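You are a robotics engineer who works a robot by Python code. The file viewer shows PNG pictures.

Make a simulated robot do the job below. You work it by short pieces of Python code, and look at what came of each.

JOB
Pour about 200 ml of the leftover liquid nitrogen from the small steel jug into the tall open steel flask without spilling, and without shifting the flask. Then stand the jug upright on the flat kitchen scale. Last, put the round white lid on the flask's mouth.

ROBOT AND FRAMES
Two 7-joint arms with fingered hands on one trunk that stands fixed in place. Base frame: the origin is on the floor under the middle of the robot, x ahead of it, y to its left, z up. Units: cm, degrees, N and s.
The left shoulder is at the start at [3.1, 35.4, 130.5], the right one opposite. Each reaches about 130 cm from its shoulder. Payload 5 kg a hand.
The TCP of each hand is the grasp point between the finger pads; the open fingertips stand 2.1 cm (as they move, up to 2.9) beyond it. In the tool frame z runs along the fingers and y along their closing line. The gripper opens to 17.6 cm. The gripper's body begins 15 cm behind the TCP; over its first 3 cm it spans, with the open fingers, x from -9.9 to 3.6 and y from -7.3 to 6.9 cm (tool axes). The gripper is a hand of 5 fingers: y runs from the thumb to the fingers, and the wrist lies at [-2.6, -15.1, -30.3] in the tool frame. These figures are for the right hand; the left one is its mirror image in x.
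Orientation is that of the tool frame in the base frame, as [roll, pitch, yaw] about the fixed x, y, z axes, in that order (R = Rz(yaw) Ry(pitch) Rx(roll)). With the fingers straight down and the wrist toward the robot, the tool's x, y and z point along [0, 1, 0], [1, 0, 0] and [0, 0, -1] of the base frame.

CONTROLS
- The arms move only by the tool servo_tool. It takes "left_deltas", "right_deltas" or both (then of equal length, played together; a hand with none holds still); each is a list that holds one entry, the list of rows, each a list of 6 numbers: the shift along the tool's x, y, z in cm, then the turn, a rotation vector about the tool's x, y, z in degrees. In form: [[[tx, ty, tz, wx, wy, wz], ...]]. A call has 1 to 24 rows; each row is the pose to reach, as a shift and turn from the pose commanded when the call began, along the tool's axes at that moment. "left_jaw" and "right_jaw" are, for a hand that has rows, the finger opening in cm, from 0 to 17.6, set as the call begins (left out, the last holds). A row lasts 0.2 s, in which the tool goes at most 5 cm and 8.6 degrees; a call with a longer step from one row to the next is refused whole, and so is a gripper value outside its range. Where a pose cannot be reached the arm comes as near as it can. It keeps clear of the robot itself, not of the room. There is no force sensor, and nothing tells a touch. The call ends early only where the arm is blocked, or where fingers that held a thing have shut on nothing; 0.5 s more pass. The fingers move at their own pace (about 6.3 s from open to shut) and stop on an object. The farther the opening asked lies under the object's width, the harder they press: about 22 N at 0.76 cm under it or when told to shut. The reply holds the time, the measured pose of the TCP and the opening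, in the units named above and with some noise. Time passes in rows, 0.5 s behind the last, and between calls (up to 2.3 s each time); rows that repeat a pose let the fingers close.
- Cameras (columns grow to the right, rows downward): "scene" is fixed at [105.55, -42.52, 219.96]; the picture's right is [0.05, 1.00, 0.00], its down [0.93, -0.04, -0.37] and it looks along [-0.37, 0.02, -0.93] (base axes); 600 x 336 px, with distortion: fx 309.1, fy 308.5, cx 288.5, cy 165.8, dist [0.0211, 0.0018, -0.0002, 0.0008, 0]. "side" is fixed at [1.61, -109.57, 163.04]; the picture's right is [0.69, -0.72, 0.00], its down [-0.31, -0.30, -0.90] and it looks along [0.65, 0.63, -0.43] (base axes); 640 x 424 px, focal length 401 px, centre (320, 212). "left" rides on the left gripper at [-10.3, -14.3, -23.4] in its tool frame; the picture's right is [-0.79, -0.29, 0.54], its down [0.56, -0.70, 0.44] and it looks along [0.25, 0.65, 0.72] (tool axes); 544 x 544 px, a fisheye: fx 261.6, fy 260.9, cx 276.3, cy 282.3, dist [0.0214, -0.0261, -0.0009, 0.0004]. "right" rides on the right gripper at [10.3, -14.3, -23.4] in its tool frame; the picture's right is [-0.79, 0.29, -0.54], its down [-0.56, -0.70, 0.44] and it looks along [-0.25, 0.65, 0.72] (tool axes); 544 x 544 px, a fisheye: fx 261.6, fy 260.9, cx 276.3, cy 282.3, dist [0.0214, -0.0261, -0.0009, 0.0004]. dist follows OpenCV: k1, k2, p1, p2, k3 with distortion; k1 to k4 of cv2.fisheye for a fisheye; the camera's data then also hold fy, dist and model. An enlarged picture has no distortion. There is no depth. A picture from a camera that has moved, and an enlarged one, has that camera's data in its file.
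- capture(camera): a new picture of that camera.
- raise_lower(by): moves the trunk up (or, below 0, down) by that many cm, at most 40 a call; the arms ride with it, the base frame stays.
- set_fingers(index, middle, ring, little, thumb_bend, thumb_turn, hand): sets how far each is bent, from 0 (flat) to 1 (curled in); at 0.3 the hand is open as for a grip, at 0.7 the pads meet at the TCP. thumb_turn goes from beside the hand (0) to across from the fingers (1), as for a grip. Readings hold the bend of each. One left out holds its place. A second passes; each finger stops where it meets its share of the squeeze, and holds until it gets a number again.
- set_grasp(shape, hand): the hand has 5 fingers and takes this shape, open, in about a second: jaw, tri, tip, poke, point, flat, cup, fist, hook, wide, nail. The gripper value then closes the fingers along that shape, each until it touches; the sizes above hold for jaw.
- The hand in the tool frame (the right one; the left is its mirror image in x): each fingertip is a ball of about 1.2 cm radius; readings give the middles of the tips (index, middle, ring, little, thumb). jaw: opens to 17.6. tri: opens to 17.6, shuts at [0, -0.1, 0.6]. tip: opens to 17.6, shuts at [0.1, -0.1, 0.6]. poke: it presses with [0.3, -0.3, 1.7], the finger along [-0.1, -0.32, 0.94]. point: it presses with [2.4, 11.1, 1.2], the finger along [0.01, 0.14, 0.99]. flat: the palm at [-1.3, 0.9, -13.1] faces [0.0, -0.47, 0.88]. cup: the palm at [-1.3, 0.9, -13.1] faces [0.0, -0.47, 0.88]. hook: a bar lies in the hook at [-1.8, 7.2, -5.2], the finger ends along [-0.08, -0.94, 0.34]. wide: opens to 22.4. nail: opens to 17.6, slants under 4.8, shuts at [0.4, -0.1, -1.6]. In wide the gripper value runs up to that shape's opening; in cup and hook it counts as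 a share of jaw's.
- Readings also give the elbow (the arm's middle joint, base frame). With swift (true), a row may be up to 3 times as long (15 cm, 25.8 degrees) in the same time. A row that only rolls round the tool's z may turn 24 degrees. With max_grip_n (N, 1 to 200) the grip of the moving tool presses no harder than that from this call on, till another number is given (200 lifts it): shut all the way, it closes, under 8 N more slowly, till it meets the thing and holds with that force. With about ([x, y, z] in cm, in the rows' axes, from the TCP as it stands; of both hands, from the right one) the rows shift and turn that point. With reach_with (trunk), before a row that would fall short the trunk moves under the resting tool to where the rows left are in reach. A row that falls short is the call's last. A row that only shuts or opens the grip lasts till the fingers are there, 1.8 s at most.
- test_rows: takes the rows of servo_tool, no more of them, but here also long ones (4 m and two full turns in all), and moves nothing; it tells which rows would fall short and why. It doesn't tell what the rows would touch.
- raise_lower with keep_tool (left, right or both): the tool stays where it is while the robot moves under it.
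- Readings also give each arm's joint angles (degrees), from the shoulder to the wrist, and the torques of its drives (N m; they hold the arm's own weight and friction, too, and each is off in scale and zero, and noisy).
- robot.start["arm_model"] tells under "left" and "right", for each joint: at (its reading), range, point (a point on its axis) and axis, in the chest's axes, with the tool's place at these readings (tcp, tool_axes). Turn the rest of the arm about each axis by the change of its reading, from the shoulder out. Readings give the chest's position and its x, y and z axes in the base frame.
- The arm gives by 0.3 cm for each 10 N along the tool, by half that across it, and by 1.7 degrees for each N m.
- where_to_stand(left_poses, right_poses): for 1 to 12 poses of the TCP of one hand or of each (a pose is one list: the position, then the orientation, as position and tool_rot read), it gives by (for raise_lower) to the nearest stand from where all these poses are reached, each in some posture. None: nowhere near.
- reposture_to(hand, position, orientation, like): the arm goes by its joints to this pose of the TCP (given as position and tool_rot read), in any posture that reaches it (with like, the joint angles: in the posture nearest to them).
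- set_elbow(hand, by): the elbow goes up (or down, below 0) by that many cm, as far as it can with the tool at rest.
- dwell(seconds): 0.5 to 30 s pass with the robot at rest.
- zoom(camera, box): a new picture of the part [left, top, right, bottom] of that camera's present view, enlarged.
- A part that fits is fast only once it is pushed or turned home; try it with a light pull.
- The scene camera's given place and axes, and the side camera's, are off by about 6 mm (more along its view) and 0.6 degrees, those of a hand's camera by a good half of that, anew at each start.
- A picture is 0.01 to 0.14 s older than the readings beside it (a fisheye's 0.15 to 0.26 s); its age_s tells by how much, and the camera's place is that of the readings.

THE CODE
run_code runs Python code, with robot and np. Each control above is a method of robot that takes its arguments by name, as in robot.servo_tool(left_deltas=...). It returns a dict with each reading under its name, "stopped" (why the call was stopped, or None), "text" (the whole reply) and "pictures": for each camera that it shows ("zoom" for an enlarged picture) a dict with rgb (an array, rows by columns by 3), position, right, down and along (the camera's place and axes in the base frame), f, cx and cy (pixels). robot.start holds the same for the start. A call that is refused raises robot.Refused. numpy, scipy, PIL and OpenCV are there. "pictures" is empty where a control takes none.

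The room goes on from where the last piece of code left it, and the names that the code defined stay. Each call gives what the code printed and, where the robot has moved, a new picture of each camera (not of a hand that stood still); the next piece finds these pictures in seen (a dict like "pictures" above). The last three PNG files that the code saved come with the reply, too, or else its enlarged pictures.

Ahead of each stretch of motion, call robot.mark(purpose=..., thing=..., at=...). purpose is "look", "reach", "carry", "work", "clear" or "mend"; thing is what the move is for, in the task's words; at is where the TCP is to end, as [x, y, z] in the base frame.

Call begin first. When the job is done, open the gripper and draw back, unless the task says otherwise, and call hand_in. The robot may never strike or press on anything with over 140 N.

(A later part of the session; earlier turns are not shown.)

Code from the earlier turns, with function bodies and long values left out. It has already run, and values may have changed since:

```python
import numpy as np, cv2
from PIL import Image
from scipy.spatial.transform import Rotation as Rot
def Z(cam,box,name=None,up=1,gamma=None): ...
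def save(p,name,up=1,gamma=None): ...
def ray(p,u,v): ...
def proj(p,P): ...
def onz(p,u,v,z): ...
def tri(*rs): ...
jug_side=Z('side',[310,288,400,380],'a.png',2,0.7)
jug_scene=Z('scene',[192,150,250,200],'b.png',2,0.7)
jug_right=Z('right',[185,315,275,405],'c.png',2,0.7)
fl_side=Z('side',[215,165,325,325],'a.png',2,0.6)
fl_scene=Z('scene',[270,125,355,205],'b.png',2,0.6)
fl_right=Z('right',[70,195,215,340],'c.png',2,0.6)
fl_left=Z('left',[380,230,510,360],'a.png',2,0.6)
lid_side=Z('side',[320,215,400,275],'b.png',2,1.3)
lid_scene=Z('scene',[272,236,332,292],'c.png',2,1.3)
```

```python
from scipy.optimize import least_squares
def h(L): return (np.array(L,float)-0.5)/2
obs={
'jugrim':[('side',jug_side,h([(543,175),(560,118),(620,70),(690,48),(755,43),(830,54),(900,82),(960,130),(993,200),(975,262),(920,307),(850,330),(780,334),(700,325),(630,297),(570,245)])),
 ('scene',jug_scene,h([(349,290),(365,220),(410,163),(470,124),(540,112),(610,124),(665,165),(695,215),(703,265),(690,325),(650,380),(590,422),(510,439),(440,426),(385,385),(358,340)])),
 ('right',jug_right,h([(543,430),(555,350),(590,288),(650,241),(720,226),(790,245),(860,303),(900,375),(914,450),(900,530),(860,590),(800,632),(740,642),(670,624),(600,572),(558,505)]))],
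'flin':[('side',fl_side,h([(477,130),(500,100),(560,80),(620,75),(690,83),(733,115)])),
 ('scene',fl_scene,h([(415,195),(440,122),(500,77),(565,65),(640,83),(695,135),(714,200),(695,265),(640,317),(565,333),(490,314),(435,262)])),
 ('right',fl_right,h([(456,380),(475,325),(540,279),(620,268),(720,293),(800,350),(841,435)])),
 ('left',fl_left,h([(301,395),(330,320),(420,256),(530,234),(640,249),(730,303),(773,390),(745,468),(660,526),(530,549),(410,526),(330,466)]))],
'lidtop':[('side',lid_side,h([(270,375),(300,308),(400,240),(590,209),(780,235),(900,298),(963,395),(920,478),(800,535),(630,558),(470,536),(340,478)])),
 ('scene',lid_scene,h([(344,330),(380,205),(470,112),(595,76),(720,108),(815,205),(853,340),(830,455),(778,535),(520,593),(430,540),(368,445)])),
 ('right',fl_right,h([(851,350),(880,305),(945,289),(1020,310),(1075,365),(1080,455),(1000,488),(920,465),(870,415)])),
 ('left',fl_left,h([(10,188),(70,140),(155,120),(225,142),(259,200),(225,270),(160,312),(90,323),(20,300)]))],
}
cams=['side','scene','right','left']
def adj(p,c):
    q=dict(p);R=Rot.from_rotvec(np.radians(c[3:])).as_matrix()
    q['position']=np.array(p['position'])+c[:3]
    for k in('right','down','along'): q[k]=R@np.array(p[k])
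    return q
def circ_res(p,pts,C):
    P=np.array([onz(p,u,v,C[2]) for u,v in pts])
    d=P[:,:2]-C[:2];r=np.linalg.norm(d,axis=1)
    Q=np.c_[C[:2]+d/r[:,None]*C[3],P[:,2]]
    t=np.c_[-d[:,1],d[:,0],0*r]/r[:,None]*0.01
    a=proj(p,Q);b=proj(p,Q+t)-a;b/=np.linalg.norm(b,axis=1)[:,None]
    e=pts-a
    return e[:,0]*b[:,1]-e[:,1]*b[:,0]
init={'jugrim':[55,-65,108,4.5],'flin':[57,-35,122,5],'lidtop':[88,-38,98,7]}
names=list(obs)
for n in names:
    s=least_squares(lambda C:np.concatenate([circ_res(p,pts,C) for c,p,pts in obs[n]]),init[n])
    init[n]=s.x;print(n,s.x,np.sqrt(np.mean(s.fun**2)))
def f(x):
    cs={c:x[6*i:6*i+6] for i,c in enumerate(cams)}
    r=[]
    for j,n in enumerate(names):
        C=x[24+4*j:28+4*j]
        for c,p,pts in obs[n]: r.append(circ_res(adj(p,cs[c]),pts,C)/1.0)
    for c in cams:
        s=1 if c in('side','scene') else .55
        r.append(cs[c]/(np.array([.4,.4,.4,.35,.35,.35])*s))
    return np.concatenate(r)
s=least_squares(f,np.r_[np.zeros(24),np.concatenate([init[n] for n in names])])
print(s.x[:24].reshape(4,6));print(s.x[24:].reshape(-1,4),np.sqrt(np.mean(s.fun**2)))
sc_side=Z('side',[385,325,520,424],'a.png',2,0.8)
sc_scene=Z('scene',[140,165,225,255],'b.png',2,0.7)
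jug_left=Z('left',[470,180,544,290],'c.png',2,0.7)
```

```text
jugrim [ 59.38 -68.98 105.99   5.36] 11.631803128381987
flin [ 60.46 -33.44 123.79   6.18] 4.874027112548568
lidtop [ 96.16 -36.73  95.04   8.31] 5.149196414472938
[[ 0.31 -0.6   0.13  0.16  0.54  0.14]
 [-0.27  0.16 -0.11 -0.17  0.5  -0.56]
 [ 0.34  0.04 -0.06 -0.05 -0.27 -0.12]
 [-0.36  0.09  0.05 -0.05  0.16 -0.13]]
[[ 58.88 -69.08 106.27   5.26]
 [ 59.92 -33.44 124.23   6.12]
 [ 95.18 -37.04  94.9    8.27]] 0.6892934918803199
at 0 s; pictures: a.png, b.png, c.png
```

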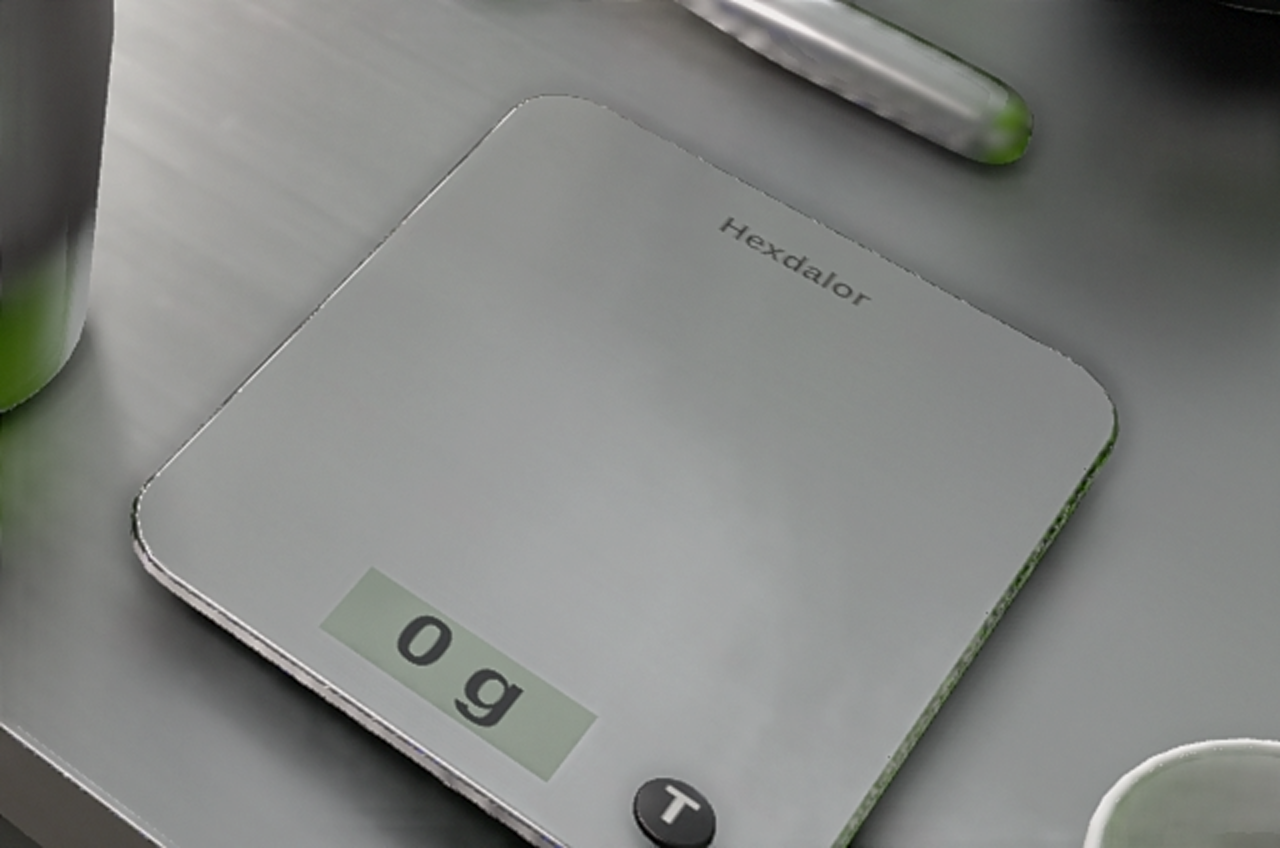

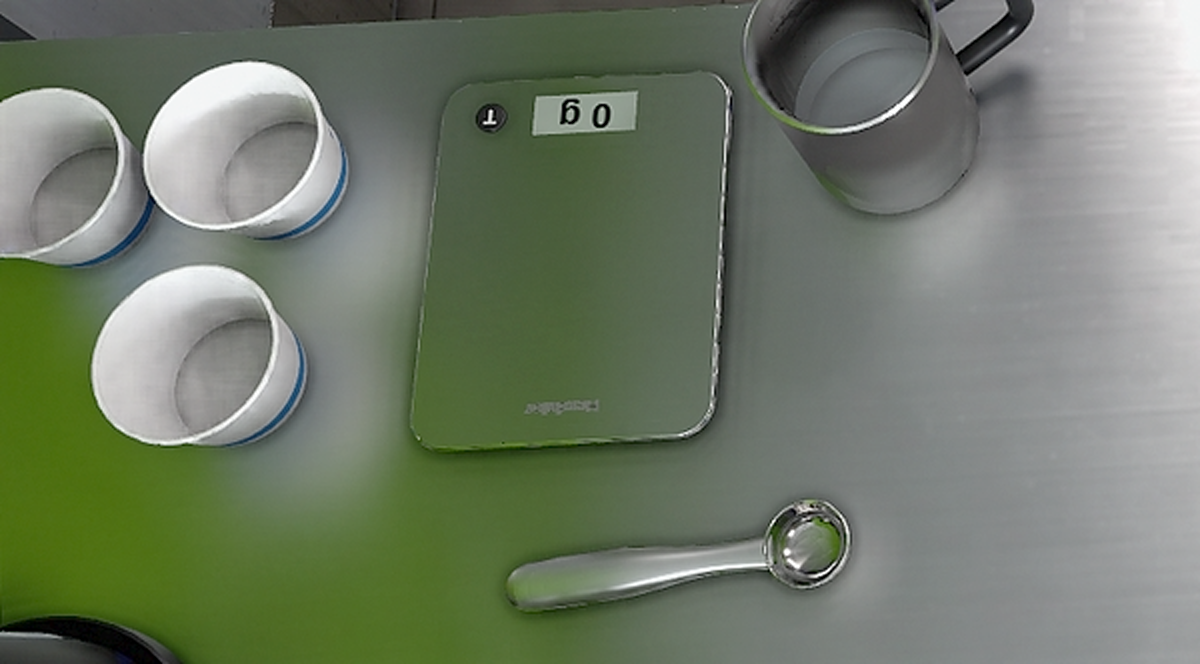

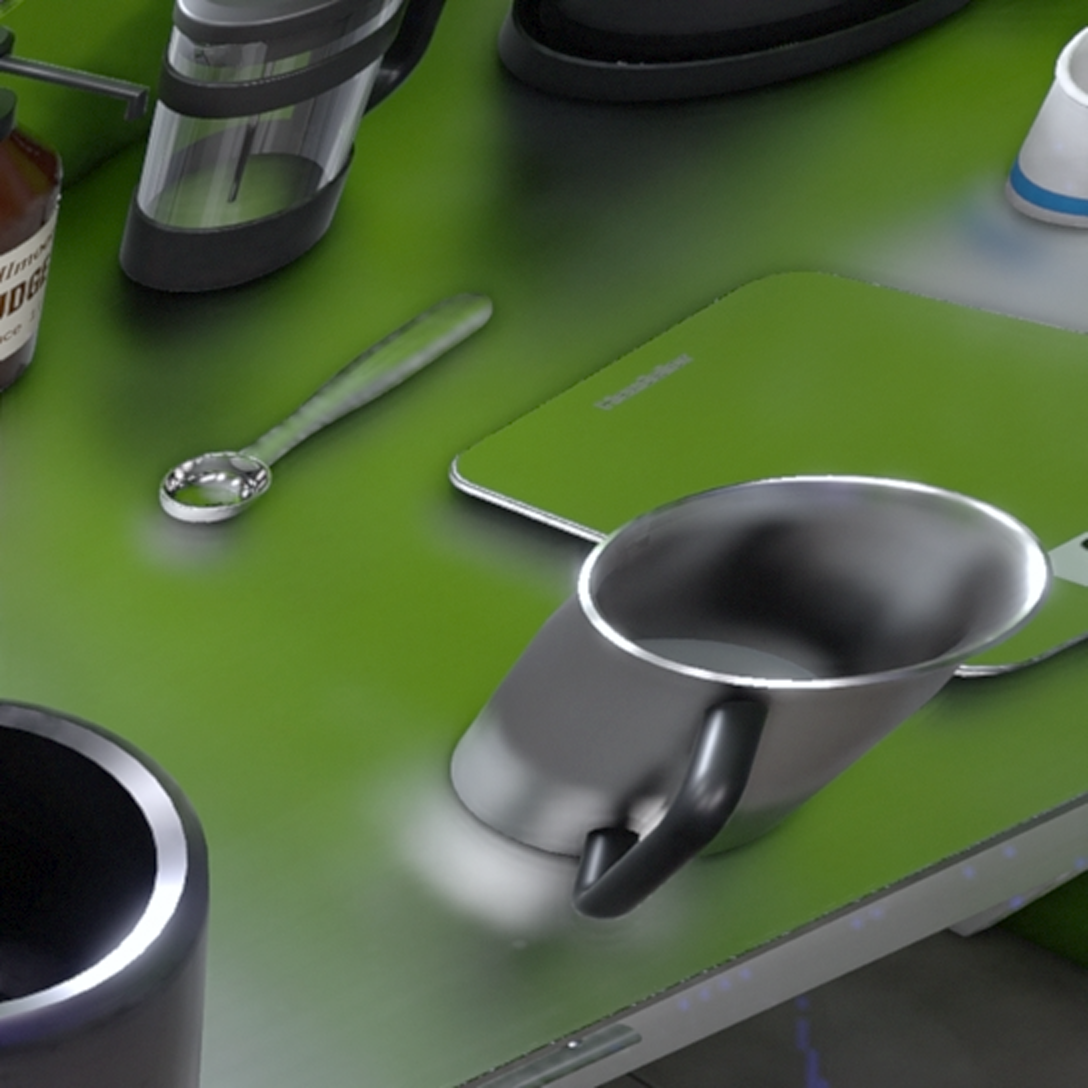

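```python
obs['jugrim'].append(('left',jug_left,h([(578,590),(605,538),(690,494),(820,475),(940,486),(1020,523),(1052,575),(1020,625),(930,668),(800,688),(690,676),(610,641)])))
pts3={'d1':[('side',sc_side,(372,567)),('scene',sc_scene,(635,130)),('scene',jug_scene,(156,431))],
'd2':[('side',sc_side,(319,627)),('scene',sc_scene,(637,91)),('scene',jug_scene,(160,363))],
'd3':[('side',sc_side,(549,781)),('scene',sc_scene,(535,96))],
'd4':[('side',sc_side,(598,717)),('scene',sc_scene,(532,135))],
'st':[('side',jug_side,(154,184)),('scene',fl_scene,(304,497)),('right',fl_right,(789,851))],
'shelf':[('side',fl_side,(1229,135)),('scene',lid_scene,(532,555))]}
pts3['d1'].append(('right',jug_right,(937,785)))
edge=[('side',jug_side,h([(0,476),(485,848)])),('side',fl_side,h([(0,382),(290,599)])),('side',sc_side,h([(0,722),(165,846)])),
('scene',jug_scene,h([(0,222),(350,206),(1190,162)])),('scene',fl_scene,h([(20,319),(1190,258)])),
('right',jug_right,h([(0,654),(660,1001)])),('right',fl_right,h([(0,677),(720,1083)])),
('left',fl_left,h([(135,1086),(1085,645)])),('left',jug_left,h([(460,1086),(1085,792)]))]
pn=list(pts3)
P0=[tri(*[ray(p,*h(uv)) for c,p,uv in pts3[k]])[0] for k in pn]
def f(x):
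    cs={c:x[6*i:6*i+6] for i,c in enumerate(cams)}
    r=[]
    for j,n in enumerate(names):
        C=x[24+4*j:28+4*j]
        for c,p,pts in obs[n]: r.append(circ_res(adj(p,cs[c]),pts,C)/1.2)
    for j,k in enumerate(pn):
        for c,p,uv in pts3[k]: r.append((proj(adj(p,cs[c]),x[36+3*j:39+3*j])[0]-h(uv))/1.0)
    ex,ez,sl=x[-3:]
    for c,p,pts in edge:
        q=adj(p,cs[c])
        for uv in pts:
            y=onz(q,*uv,ez)[1]
            a,b=proj(q,[[ex+sl*(y+50),y,ez],[ex+sl*(y+51),y+1,ez]]);b=(b-a)/np.linalg.norm(b-a);e=uv-a
            r.append([(e[0]*b[1]-e[1]*b[0])/1.5])
    for c in cams:
        s=1 if c in('side','scene') else .55
        r.append(cs[c]/(np.array([.4,.4,.4,.35,.35,.35])*s))
    return np.concatenate(r)
s2=least_squares(f,np.r_[s.x,np.concatenate(P0),50,90,0])
print(s2.x[:24].reshape(4,6));print(s2.x[24:36].reshape(-1,4));print(dict(zip(pn,s2.x[36:-3].reshape(-1,3))),s2.x[-3:]*[1,1,100],np.sqrt(np.mean(s2.fun**2)))
cov=np.linalg.inv(s2.jac.T@s2.jac);print(np.sqrt(np.diag(cov))[24:36])
CS={c:s2.x[6*i:6*i+6] for i,c in enumerate(cams)}
JC=s2.x[24:28]
js=adj(jug_side,CS['side']);jsc=adj(jug_scene,CS['scene']);jr=adj(jug_right,CS['right']);jl=adj(jug_left,CS['left'])
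def sil(p,uv,C):
    o,d=ray(p,*uv);t=np.dot(C[:2]-o[:2],d[:2])/np.dot(d[:2],d[:2]);X=o+t*d
    return np.linalg.norm(X[:2]-C[:2]),X[2]
for uv in h([(551,240),(549,270),(543,320),(540,400),(538,480),(533,600),(534,640),(541,675),(971,275),(972,330),(972,380),(965,450),(957,540),(950,620),(945,680),(935,710)]): print(uv*2,np.array(sil(js,uv,JC)))
def ringfit(L,C,z0,r0):
    s=least_squares(lambda x:np.concatenate([circ_res(p,pts,np.r_[C[:2],x]) for p,pts in L]),[z0,r0]);return s.x,np.sqrt(np.mean(s.fun**2))
print('liquid',ringfit([(jsc,h([(444,400),(452,355),(480,305),(540,263),(610,250),(680,266)])),(jr,h([(580,349),(640,368),(695,430),(724,520),(718,575),(702,615)])),(jl,h([(640,641),(690,638),(760,650),(812,675)]))],JC,95,4.8))
print('floor',ringfit([(jsc,h([(474,405),(490,355),(540,305),(610,285),(680,291)]))],JC,92,4.8))
print('base',ringfit([(js,h([(560,715),(620,768),(690,795),(760,803),(830,792),(900,753)])),(jsc,h([(560,576),(610,583),(680,565),(740,518)])),(jr,h([(372,655),(420,706),(480,731)]))],JC,91,4.8))
```

```text
[[ 0.4  -0.46  0.22 -0.02  0.47  0.27]
 [-0.05 -0.04 -0.12  0.01  0.6  -0.53]
 [ 0.31  0.08 -0.18 -0.09 -0.34  0.07]
 [-0.41  0.07  0.14  0.23  0.13 -0.32]]
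[[ 58.95 -68.96 106.29   5.26]
 [ 59.87 -33.34 124.14   6.13]
 [ 95.18 -36.87  94.87   8.27]]
{'d1': array([ 58.49, -83.88,  93.2 ]), 'd2': array([ 56.12, -83.9 ,  93.24]), 'd3': array([ 56.12, -89.91,  93.33]), 'd4': array([ 58.5 , -89.87,  93.22]), 'st': array([ 61.09, -45.27,  91.51]), 'shelf': array([102.26, -39.9 , 112.31])} [49.95 91.34 -0.12] 0.7660341307645347
[0.2  0.2  0.31 0.02 0.18 0.17 0.24 0.03 0.29 0.22 0.38 0.03]
[550.5 239.5] [  5.03 104.25]
[548.5 269.5] [  5.05 103.33]
[542.5 319.5] [  5.17 101.79]
[539.5 399.5] [ 5.19 99.27]
[537.5 479.5] [ 5.18 96.68]
[532.5 599.5] [ 5.23 92.68]
[533.5 639.5] [ 5.17 91.31]
[540.5 674.5] [ 4.97 90.1 ]
[970.5 274.5] [  4.93 104.36]
[971.5 329.5] [  5.07 102.73]
[971.5 379.5] [  5.17 101.21]
[964.5 449.5] [ 5.16 99.02]
[956.5 539.5] [ 5.17 96.12]
[949.5 619.5] [ 5.18 93.48]
[944.5 679.5] [ 5.2  91.46]
[934.5 709.5] [ 5.02 90.38]
liquid (array([95.86,  4.91]), np.float64(1.0266335983290296))
floor (array([93.62,  4.66]), np.float64(1.3762568375421036))
base (array([91.61,  5.11]), np.float64(1.1774839358828668))
at 0 s; pictures: none, as the robot has not moved
```

```python
fs=adj(fl_side,CS['side']);fsc=adj(fl_scene,CS['scene']);fr=adj(fl_right,CS['right']);fll=adj(fl_left,CS['left'])
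ls=adj(lid_side,CS['side']);lsc=adj(lid_scene,CS['scene']);scs=adj(sc_side,CS['side']);scc=adj(sc_scene,CS['scene'])
FC=s2.x[28:32];LC=s2.x[32:36]
print('handle top corner',tri(ray(js,*h((368,228))),ray(jsc,*h((818,130))),ray(jr,*h((310,495)))))
print('handle low corner',tri(ray(js,*h((366,488))),ray(jsc,*h((848,232))),ray(jr,*h((222,562)))))
print('handle top root',tri(ray(js,*h((550,227))),ray(jsc,*h((688,198))),ray(jr,*h((535,465)))))
print('flask sil')
for uv in h([(452,135),(447,180),(440,320),(430,520),(430,560),(450,700),(762,110),(772,160),(800,320),(836,500),(836,660)]): print(np.array(sil(fs,uv,FC)))
print('flask crest',ringfit([(fll,h([(282,390),(310,310),(410,236),(540,210),(660,228),(760,290),(806,390),(775,475),(670,541),(530,562),(400,540),(312,472)]))],FC,124.5,6.8))
print('lid low',ringfit([(ls,h([(268,548),(330,612),(450,668),(620,694),(780,680),(900,625),(958,560)])),(fll,h([(30,330),(100,351),(190,330),(250,278)])),(fr,h([(890,480),(940,507),(1000,514),(1050,495)]))],LC,92,8.5))
print('lid chamfer',ringfit([(ls,h([(257,390),(290,460),(400,530),(630,576),(800,556),(930,492),(974,410)])),(lsc,h([(335,330),(595,68),(860,340),(465,105),(725,102)]))],LC,94.5,8.5))
print('scale corners',[onz(scc,*h(uv),93.2) for uv in [(445,84),(733,68),(712,436),(408,452)]], 'tare',onz(scc,*h((490,117)),93.4))
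print('shelf low',tri(ray(fs,*h((1229,177))),(np.array([102.26,-39.9,0]),np.array([0,0,1.]))))
def avg(cam,box,n=8):
    ps=[Z(cam,box) for i in range(n)];p=dict(ps[0]);p['rgb']=np.mean([q['rgb'] for q in ps],0).astype(np.uint8);return p
j2=avg('scene',[192,150,250,200]);j3=avg('right',[185,315,275,405])
def stretch(im,lo,hi): return np.clip((im.astype(float)-lo)/(hi-lo)*255,0,255).astype(np.uint8)
save(stretch(j2['rgb'][40:240,160:380],10,120),'a.png',5)
save(stretch(j3['rgb'][100:330,250:470],10,130),'b.png',5)
ov=Z('side',[270,130,640,424],'c.png',2,0.7)
```

```text
handle top corner (array([ 53.5 , -60.77, 103.31]), [np.float64(0.30737170142443604), np.float64(0.061855977787856474), np.float64(0.27418192488460746)])
handle low corner (array([ 53.54, -61.  ,  95.19]), [np.float64(0.046608829705908454), np.float64(0.02599423559293431), np.float64(0.05733340077307139)])
handle top root (array([ 56.05, -64.81, 104.44]), [np.float64(0.12934703000246764), np.float64(0.2754727107833035), np.float64(0.29249221253918334)])
flask sil
[  7.35 124.1 ]
[  7.81 121.83]
[  8.88 114.43]
[ 10.52 103.12]
[ 10.77 100.72]
[10.63 91.68]
[  7.47 124.39]
[  7.87 121.75]
[  9.   112.91]
[ 10.61 102.18]
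[10.4  91.78]
flask crest (array([124.56,   6.77]), np.float64(0.9413093920506471))
lid low (array([91.36,  8.53]), np.float64(0.7598726383055003))
lid chamfer (array([94.59,  8.56]), np.float64(0.50392640114517))
scale corners [array([ 55.01, -95.37,  93.2 ]), array([ 54.93, -78.37,  93.2 ]), array([ 76.94, -78.36,  93.2 ]), array([ 76.91, -95.2 ,  93.2 ])] tare [ 57.33 -92.43  93.4 ]
shelf low (array([102.3 , -39.96, 109.48]), [np.float64(0.07388517272553553), np.float64(0.07388517272556765)])
at 0 s; pictures: a.png, b.png, c.png
```

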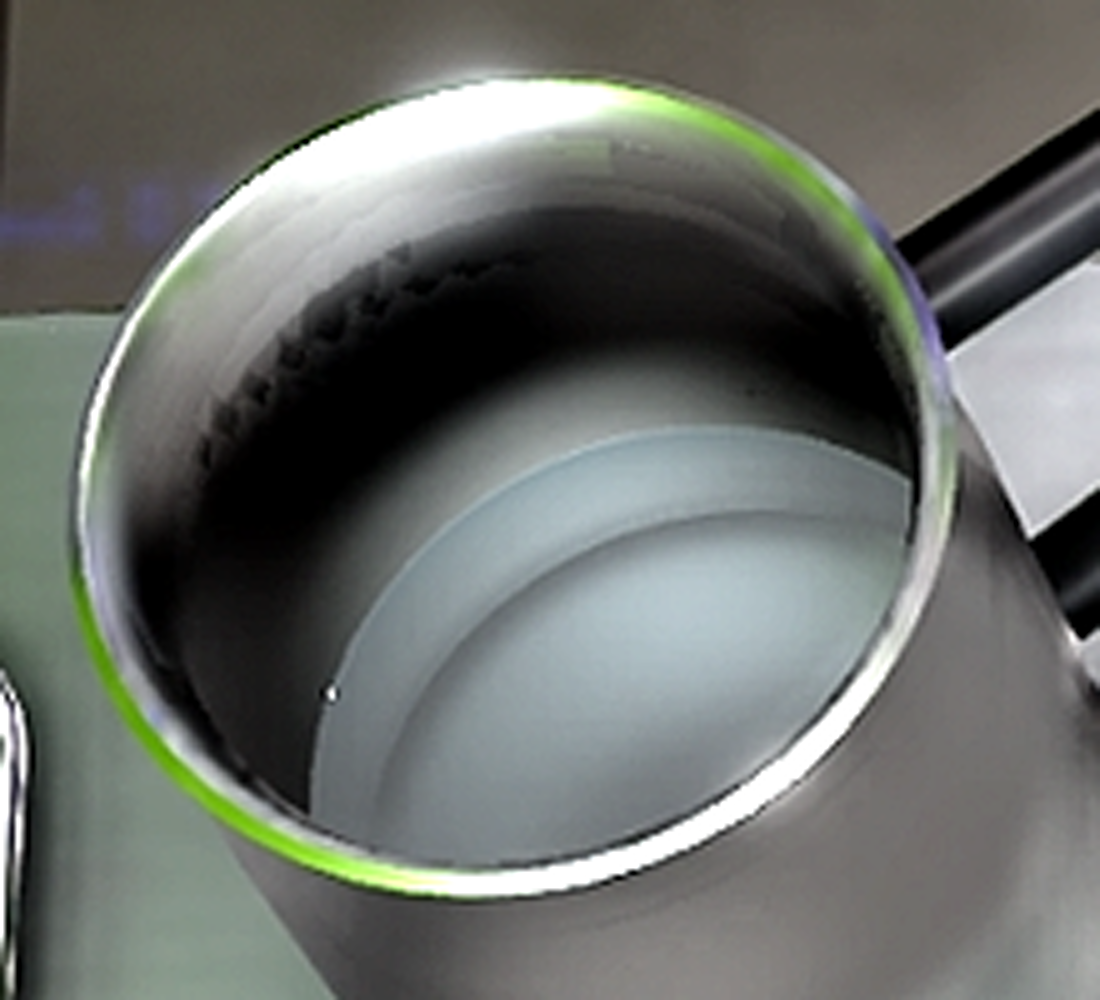

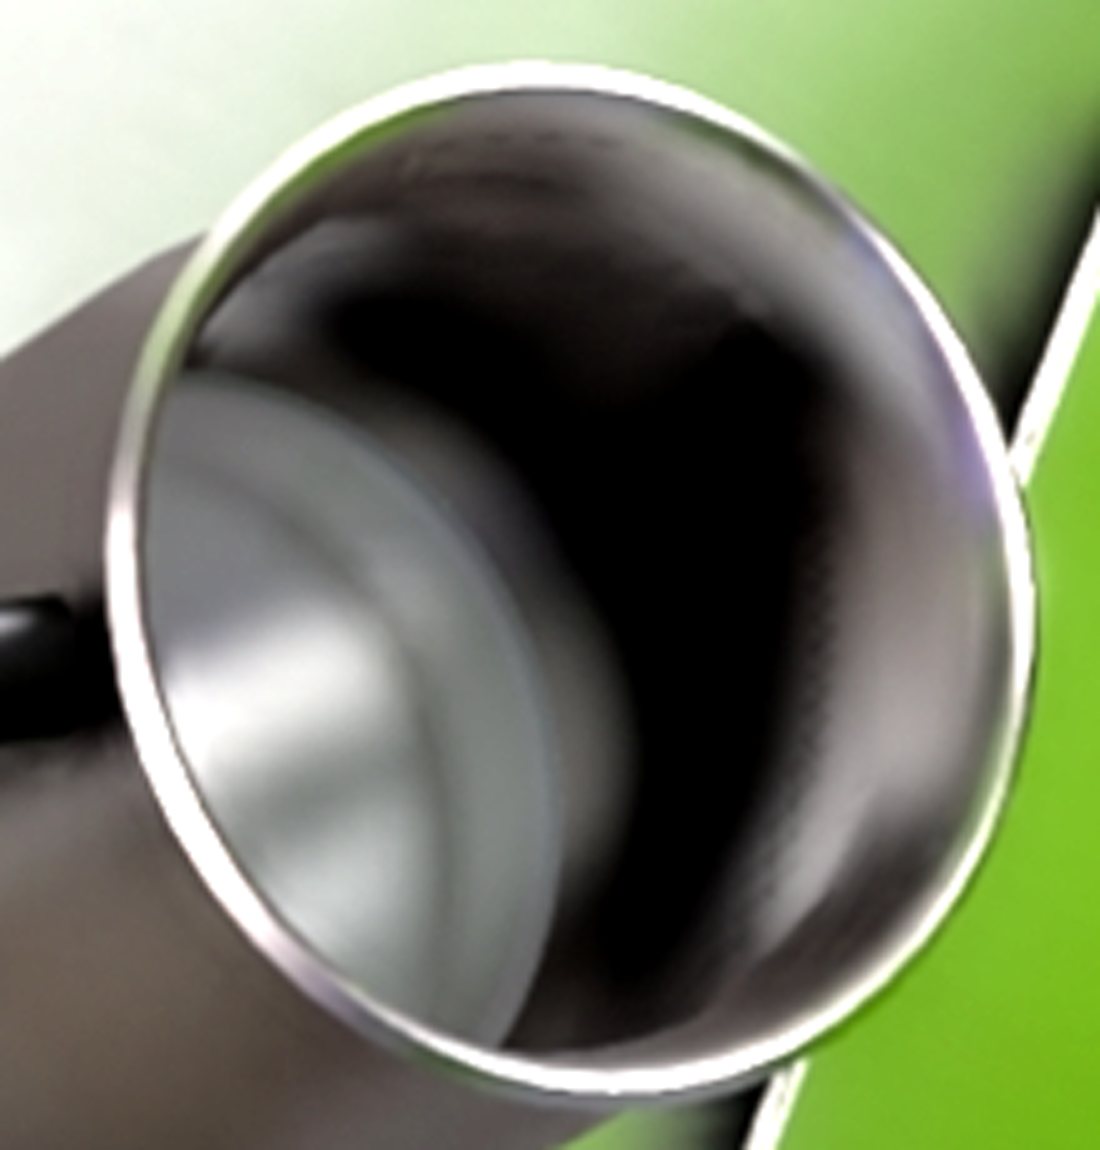

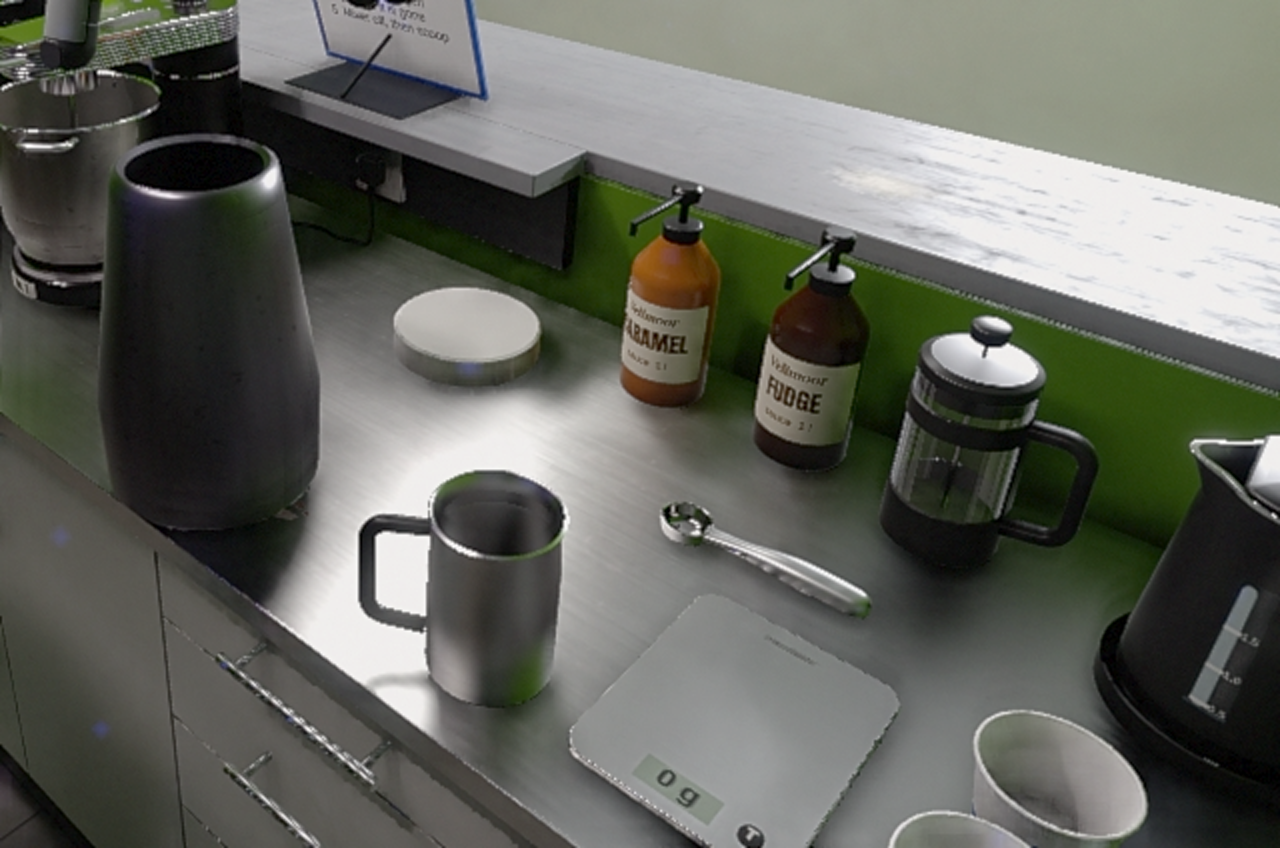

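```python
def c5(L,off): return (np.array(L,float)-2)/5+off
flo_s=c5([(378,800),(400,725),(450,645),(520,583),(600,540),(700,515),(780,512),(870,523)],(160,40))
flo_r=c5([(200,463),(280,505),(350,563),(405,640),(438,740),(447,830),(435,930),(415,990)],(250,100))
liq_s=c5([(311,790),(325,690),(370,595),(440,520),(530,462),(620,434),(710,425),(800,438),(900,478)],(160,40))
liq_r=c5([(185,371),(270,387),(360,437),(450,523),(520,633),(555,750),(561,850),(545,960),(508,1040)],(250,100))
print('liq',ringfit([(jsc,liq_s),(jr,liq_r)],JC,95,4.8),ringfit([(jsc,liq_s)],JC,95,4.8),ringfit([(jr,liq_r)],JC,95,4.8))
print('floor',ringfit([(jsc,flo_s),(jr,flo_r)],JC,92,4.8),ringfit([(jsc,flo_s)],JC,92,4.8),ringfit([(jr,flo_r)],JC,92,4.8))
def refr(p,uv,zl,n):
    o,d=ray(p,*uv);X=o+d*(zl-o[2])/d[2];t=d[:2]/n
    return X,np.r_[t,-np.sqrt(1-t@t)]
for n in (1,1.2,1.33,1.5):
    R=[refr(jsc,uv,95.86,n) for uv in flo_s]+[refr(jr,uv,95.86,n) for uv in flo_r]
    s=least_squares(lambda x:[np.linalg.norm((o+d*(x[0]-o[2])/d[2])[:2]-JC[:2])-x[1] for o,d in R],[92,4.8])
    print(n,s.x,np.sqrt(np.mean(s.fun**2)))
# overlay
def draw(p,rings,name,up=3,gamma=.7):
    im=cv2.resize((255*(p['rgb']/255.)**gamma).astype(np.uint8),None,fx=up,fy=up,interpolation=cv2.INTER_CUBIC)
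    for (C,col) in rings:
        a=np.linspace(0,2*np.pi,90)
        P=np.c_[C[0]+C[3]*np.cos(a),C[1]+C[3]*np.sin(a),C[2]+0*a] if np.ndim(C)==1 else C
        for u,v in proj(p,P)*up+(up-1)/2: cv2.circle(im,(int(round(u)),int(round(v))),1,col,-1)
    Image.fromarray(im).save(name)
jb=avg('side',[335,335,400,380]);save(jb,'a.png',2,0.6)
jt=avg('side',[335,288,400,333]);save(jt,'b.png',2,0.6)
```

```text
liq (array([95.86,  4.91]), np.float64(1.5806988839081877)) (array([96.84,  4.62]), np.float64(0.6876732499160466)) (array([95.62,  4.96]), np.float64(0.9556207867268011))
floor (array([93.43,  4.68]), np.float64(1.4963716974003476)) (array([93.74,  4.64]), np.float64(0.5648476371061418)) (array([94.54,  4.11]), np.float64(0.8009074102538417))
1 [93.43  4.7 ] 0.10053390042700858
1.2 [92.81  4.71] 0.10388077448295006
1.33 [92.41  4.71] 0.10521159948944549
1.5 [91.91  4.71] 0.10641429213928366
at 0 s; pictures: a.png, b.png
```

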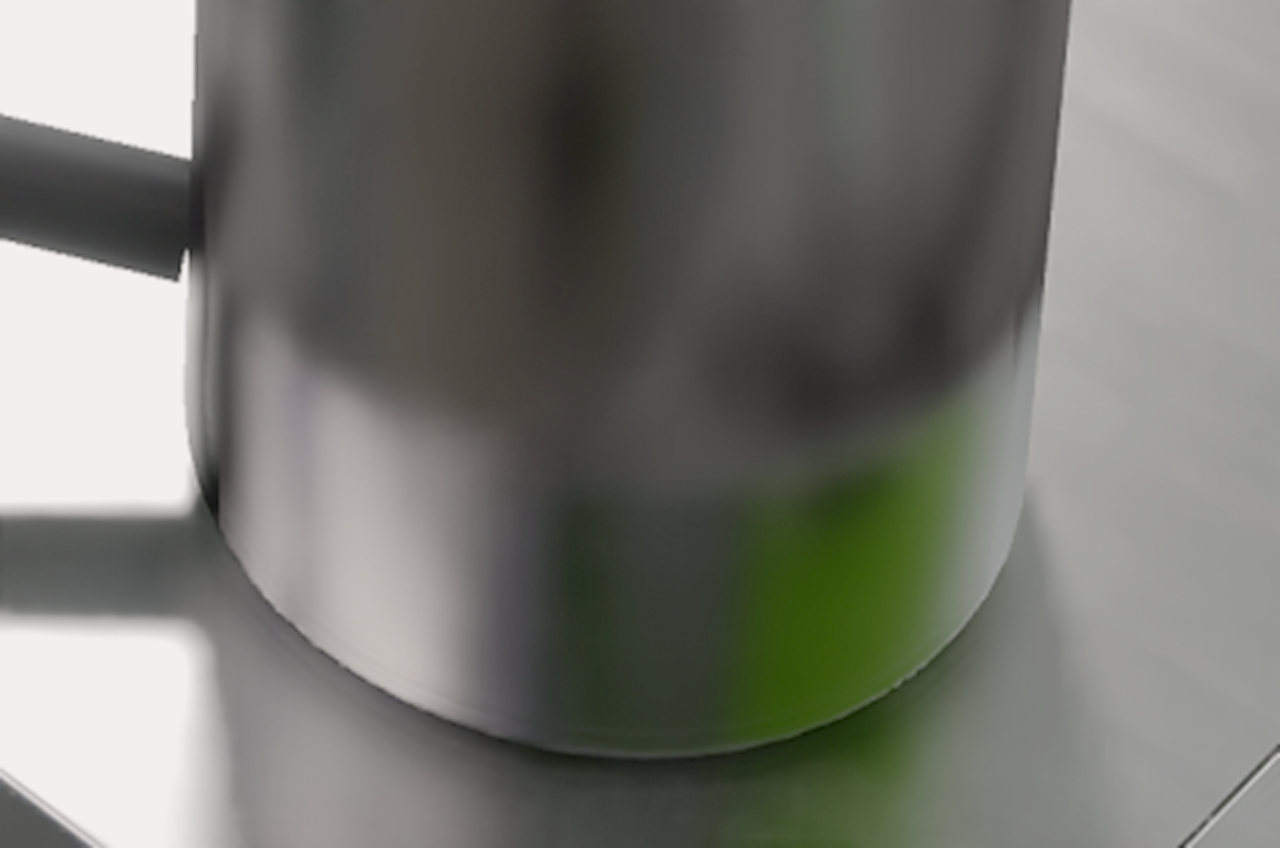

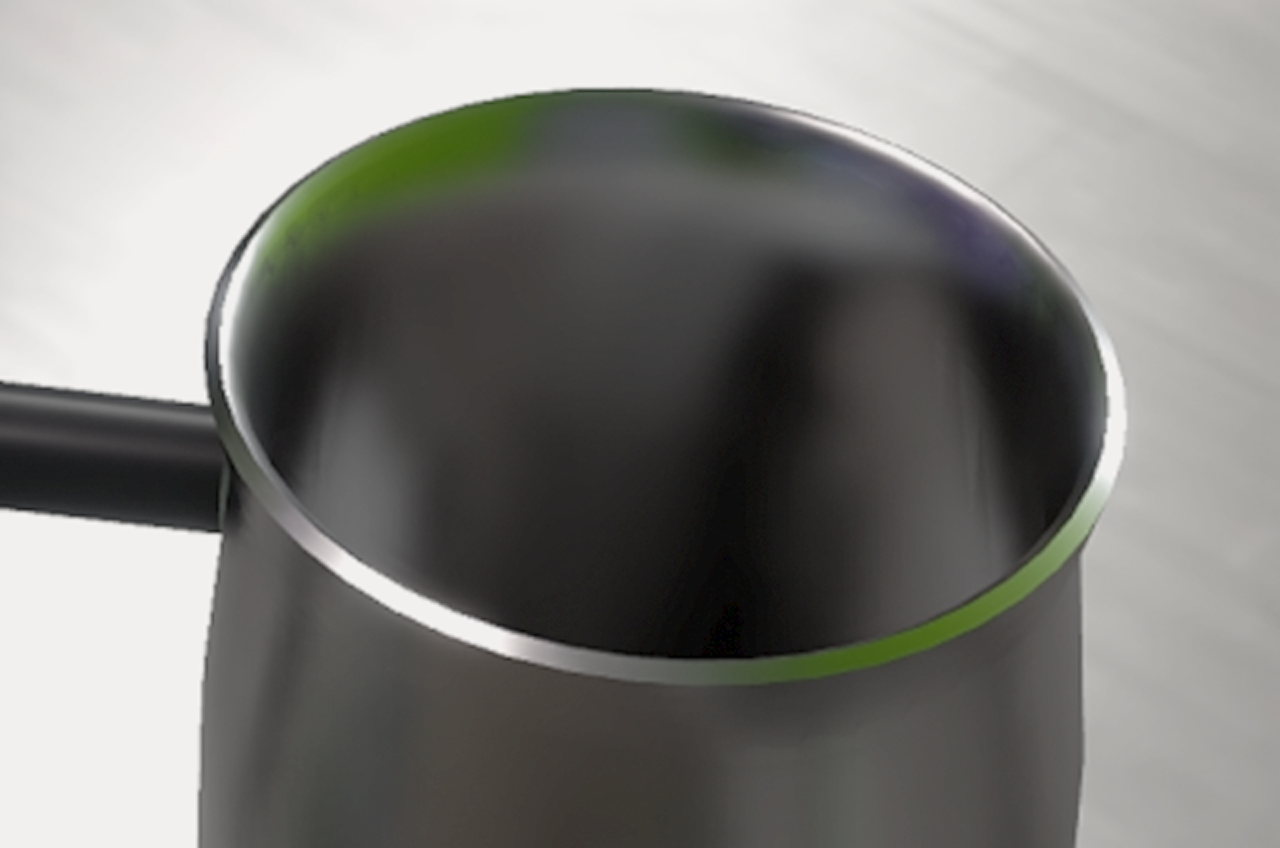

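```python
from scipy.spatial.transform import Slerp
ZT=91.4
def RM(rpy): return Rot.from_euler('xyz',rpy,degrees=True)
def side_R(theta,alpha):
    t,a=np.radians([theta,alpha]);f=np.array([np.cos(t),np.sin(t),0]);u=np.array([0,0,1.])
    z=f*np.cos(a)-u*np.sin(a);x=u*np.cos(a)+f*np.sin(a)
    return Rot.from_matrix(np.c_[x,np.cross(z,x),z])
def Rz(a): return Rot.from_euler('z',a,degrees=True)
cmd=(np.array(robot.start['right_position']),RM(robot.start['right_tool_rot']))
def rows_of(poses,base=None):
    p0,R0=base or cmd
    return [list(map(float,np.r_[R0.inv().apply(p-p0),(R0.inv()*R).as_rotvec(degrees=True)])) for p,R in poses]
AM=robot.start['arm_model']['right']
def fk(q,ch=robot.start):
    R=np.eye(3);t=np.zeros(3);pts=[]
    for i in range(7):
        p=np.array(AM['point'][i]);a=np.array(AM['axis'][i]);a=a/np.linalg.norm(a)
        pts.append(R@p+t)
        Ri=Rot.from_rotvec(a*np.radians(q[i]-AM['at'][i])).as_matrix()
        t=R@(p-Ri@p)+t;R=R@Ri
    C=np.array(ch['chest axes']).T;c=np.array(ch['chest position'])
    return C@(R@np.array(AM['tcp'])+t)+c,Rot.from_matrix(C@R@np.array(AM['tool_axes']).T),np.array(pts)@C.T+c
rng=np.array(AM['range'])
def ik(pose,q0):
    def r(q):
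        p,R,_=fk(q);return np.r_[p-pose[0],(R*pose[1].inv()).as_rotvec(degrees=True),(q-q0)*0.01,(q-rng.mean(1))/(rng[:,1]-rng[:,0])*1.0]
    s=least_squares(r,np.clip(q0,rng[:,0]+.1,rng[:,1]-.1),bounds=(rng[:,0],rng[:,1]));return s.x,np.abs(s.fun[:6]).max()
p,R,pts=fk(AM['at']);print(p,R.as_euler('xyz',degrees=True),pts[3])
TH,AL=86,20
G=(np.array([JC[0],JC[1],101.2])-0.3*np.array([np.cos(np.radians(TH)),np.sin(np.radians(TH)),0]),side_R(TH,AL))
def pour_pose(thp,tilt,lip):
    # jug frame: x fwd, y left, z up, origin at the rim centre
    Rj=Rz(thp)*Rot.from_euler('x',-tilt,degrees=True)
    o=np.array(lip)-Rj.apply([0,5.2,0])
    return o+Rj.apply(Rz(-TH).apply(G[0]-JC[:3])),Rj*Rz(-TH)*G[1]
def interp(a,b,n):
    sl=Slerp([0,1],Rot.concatenate([a[1],b[1]]));return [(a[0]+(b[0]-a[0])*t,sl(t)) for t in np.linspace(0,1,n+1)[1:]]
for thp in (30,45,60,86):
    d=np.array([np.cos(np.radians(thp+90)),np.sin(np.radians(thp+90)),0]);lip=np.r_[FC[:2],131]-2*d
    W=[G,(G[0]+[0,0,30],G[1])]+[pour_pose(thp,t,lip+dz) for t,dz in((30,[0,-8,6]),(60,[0,0,0]),(80,[0,0,-1]),(90,[0,0,-1]))]
    q=np.array(AM['at']);a=cmd
    print('theta',thp)
    for w in W:
        for ps in interp(a,w,4): q,e=ik(ps,q)
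        a=w;print(q.round(0),round(e,2),'elbow',fk(q)[2][3].round(0),'wrist',fk(q)[2][5].round(0))
    print(robot.test_rows(right_deltas=[rows_of(W)])['text'])
```

```text
[ 41.87 -57.74 146.42] [179.23   0.1   90.07] [ -5.16 -80.92 149.7 ]
theta 30
[ 135.  102. -147.   85.  164.  -56.  -21.] 0.3 elbow [ -1. -85. 122.] wrist [ 41. -97. 109.]
[101. 100. -87.  89. 154. -64.  10.] 0.0 elbow [ -2. -85. 130.] wrist [ 42. -97. 139.]
[  0. 147. -20. 144. 164.  65.  31.] 4.86 elbow [  8. -64. 171.] wrist [ 35. -53. 135.]
[-35. 112.  15. 144. 140.  86. -26.] 5.41 elbow [ 18. -81. 144.] wrist [ 37. -46. 121.]
[-39. 103.  17. 144. 122.  80. -43.] 2.74 elbow [ 14. -84. 138.] wrist [ 36. -48. 119.]
[-36. 100.  15. 144. 115.  75. -49.] 1.64 elbow [ 12. -84. 136.] wrist [ 36. -48. 119.]
right hand would fall short: row 3, 4, 5, 6 (row 3: joint 4 at its end (1 is at the shoulder); short by 4.3 cm and 13.0 degrees; the last pose is in reach with the trunk moved by 10.0 cm; with reach_with the robot looks for a place from which the rows are in reach)
right fingertips at the last pose, as now bent (base frame): [[63.3, -38.5, 145.2], [63.9, -41.5, 145.2], [63.7, -44.5, 145.3], [61.1, -47.7, 145.0], [63.3, -39.7, 125.1]]
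theta 45
[ 135.  102. -147.   85.  164.  -56.  -21.] 0.3 elbow [ -1. -85. 122.] wrist [ 41. -97. 109.]
[101. 100. -87.  89. 154. -64.  10.] 0.0 elbow [ -2. -85. 130.] wrist [ 42. -97. 139.]
[ 33. 113. -34. 144. 164.  41.  -5.] 0.02 elbow [ -3. -82. 147.] wrist [ 33. -57. 134.]
[ 30.  92. -40. 144. 134.  53. -28.] 0.64 elbow [  6. -85. 131.] wrist [ 36. -51. 124.]
[ 28.  91. -42. 141. 112.  54. -30.] 0.01 elbow [  6. -85. 130.] wrist [ 37. -53. 121.]
[ 28.  91. -42. 139. 102.  54. -30.] 0.01 elbow [  6. -85. 130.] wrist [ 38. -54. 120.]
right hand would fall short: row 4, 5 (row 4: joint 4 at its end (1 is at the shoulder); short by 8.1 cm and 30.0 degrees; another posture of the arm reaches the last pose; with reach_with the robot looks for a place from which the rows are in reach)
right fingertips at the last pose, as now bent (base frame): [[64.5, -37.4, 145.2], [65.9, -40.1, 145.2], [66.5, -43.0, 145.3], [64.7, -46.8, 145.0], [64.8, -38.5, 125.1]]
theta 60
[ 135.  102. -147.   85.  164.  -56.  -21.] 0.3 elbow [ -1. -85. 122.] wrist [ 41. -97. 109.]
[101. 100. -87.  89. 154. -64.  10.] 0.0 elbow [ -2. -85. 130.] wrist [ 42. -97. 139.]
[ 53. 104. -50. 134. 154.  16.  -2.] 0.03 elbow [ -3. -85. 138.] wrist [ 38. -63. 134.]
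[ 43.  92. -52. 136. 115.  37.  -3.] 0.01 elbow [  5. -85. 131.] wrist [ 40. -56. 124.]
[ 36.  90. -47. 131.  91.  44.  -1.] 0.01 elbow [  7. -85. 129.] wrist [ 43. -58. 121.]
[ 32.  88. -42. 129.  81.  46.  -1.] 0.01 elbow [  7. -85. 128.] wrist [ 44. -59. 120.]
every row is in reach
right fingertips at the last pose, as now bent (base frame): [[65.4, -36.0, 145.2], [67.4, -38.3, 145.2], [68.7, -40.9, 145.3], [68.0, -45.1, 145.0], [66.0, -37.0, 125.1]]
theta 86
[ 135.  102. -147.   85.  164.  -56.  -21.] 0.3 elbow [ -1. -85. 122.] wrist [ 41. -97. 109.]
[101. 100. -87.  89. 154. -64.  10.] 0.0 elbow [ -2. -85. 130.] wrist [ 42. -97. 139.]
[ 158.   94. -147.  116.  164.  -21.  -17.] 1.22 elbow [  5. -85. 128.] wrist [ 48. -70. 135.]
[ 162.  112. -147.  129.  164.  -19.  -46.] 9.64 elbow [  0. -83. 114.] wrist [ 41. -66. 130.]
[ 168.  124. -147.  128.  164.  -31.  -63.] 13.15 elbow [ -1. -78. 104.] wrist [ 39. -69. 127.]
[ 170.  130. -147.  127.  164.  -38.  -71.] 14.58 elbow [ -0. -75. 100.] wrist [ 38. -69. 125.]
every row is in reach
right fingertips at the last pose, as now bent (base frame): [[65.9, -33.2, 145.2], [68.7, -34.4, 145.2], [71.1, -36.2, 145.3], [72.2, -40.2, 145.0], [66.9, -33.9, 125.1]]
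at 0 s; pictures: scene, side
```

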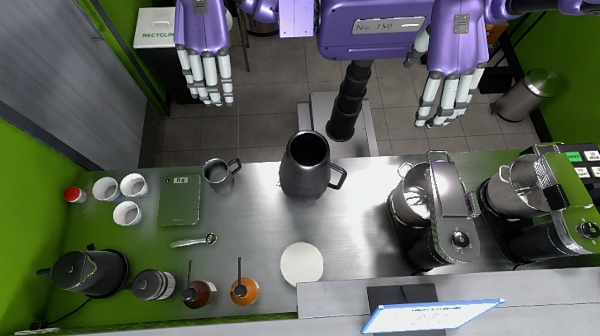

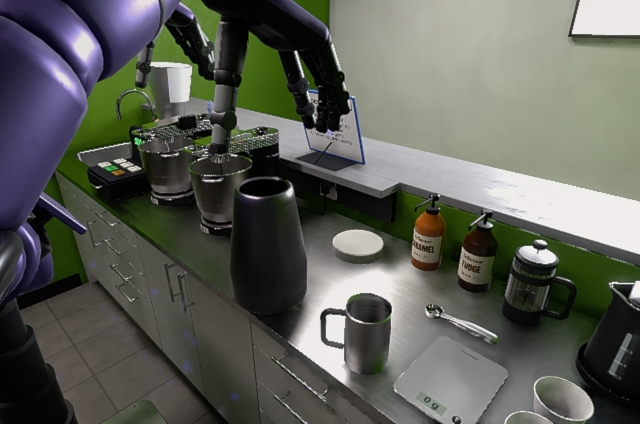

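```python
def tips(r,side='right'): return np.array(r[side+'_position'])+RM(r[side+'_tool_rot']).apply(np.array(r[side+'_fingertips']))
def drawballs(p,P,name,up=2,gamma=.6,rad=1.2):
    im=cv2.resize((255*(p['rgb']/255.)**gamma).astype(np.uint8),None,fx=up,fy=up,interpolation=cv2.INTER_CUBIC)
    for X,(u,v) in zip(P,proj(p,P)*up+(up-1)/2):
        cv2.circle(im,(int(round(u)),int(round(v))),int(up*rad*p['f']/np.dot(X-p['position'],p['along'])),(255,0,0),1)
    Image.fromarray(im).save(name)
T=np.r_[tips(robot.start),tips(robot.start,'left')]
drawballs(adj(Z('side',[125,0,365,170]),CS['side']),T,'a.png')
drawballs(adj(Z('scene',[160,20,260,115]),CS['scene']),T,'b.png')
ovs=adj(ov,CS['side'])
cup=least_squares(lambda C:np.r_[circ_res(ovs,h([(973,745),(990,718),(1040,711),(1110,742),(1147,800),(1130,838),(1080,846),(1010,812)]),C),circ_res(scc,h([(92,375),(120,305),(205,264),(265,295),(280,360),(250,420),(170,446),(110,420)]),C)],[68,-103,98,5]);print(cup.x)
print([onz(scc,*h(uv),cup.x[2]) for uv in [(235,146),(30,175)]])
S0=adj(robot.start['pictures']['scene'],CS['scene'])
zb=adj(Z('scene',[170,240,340,336],'c.png',2,.7),CS['scene'])
```

```text
[  71.99 -105.8    97.85    5.11]
[array([  59.98, -104.9 ,   97.85]), array([  61.08, -116.18,   97.85])]
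at 0 s; pictures: a.png, b.png, c.png
```

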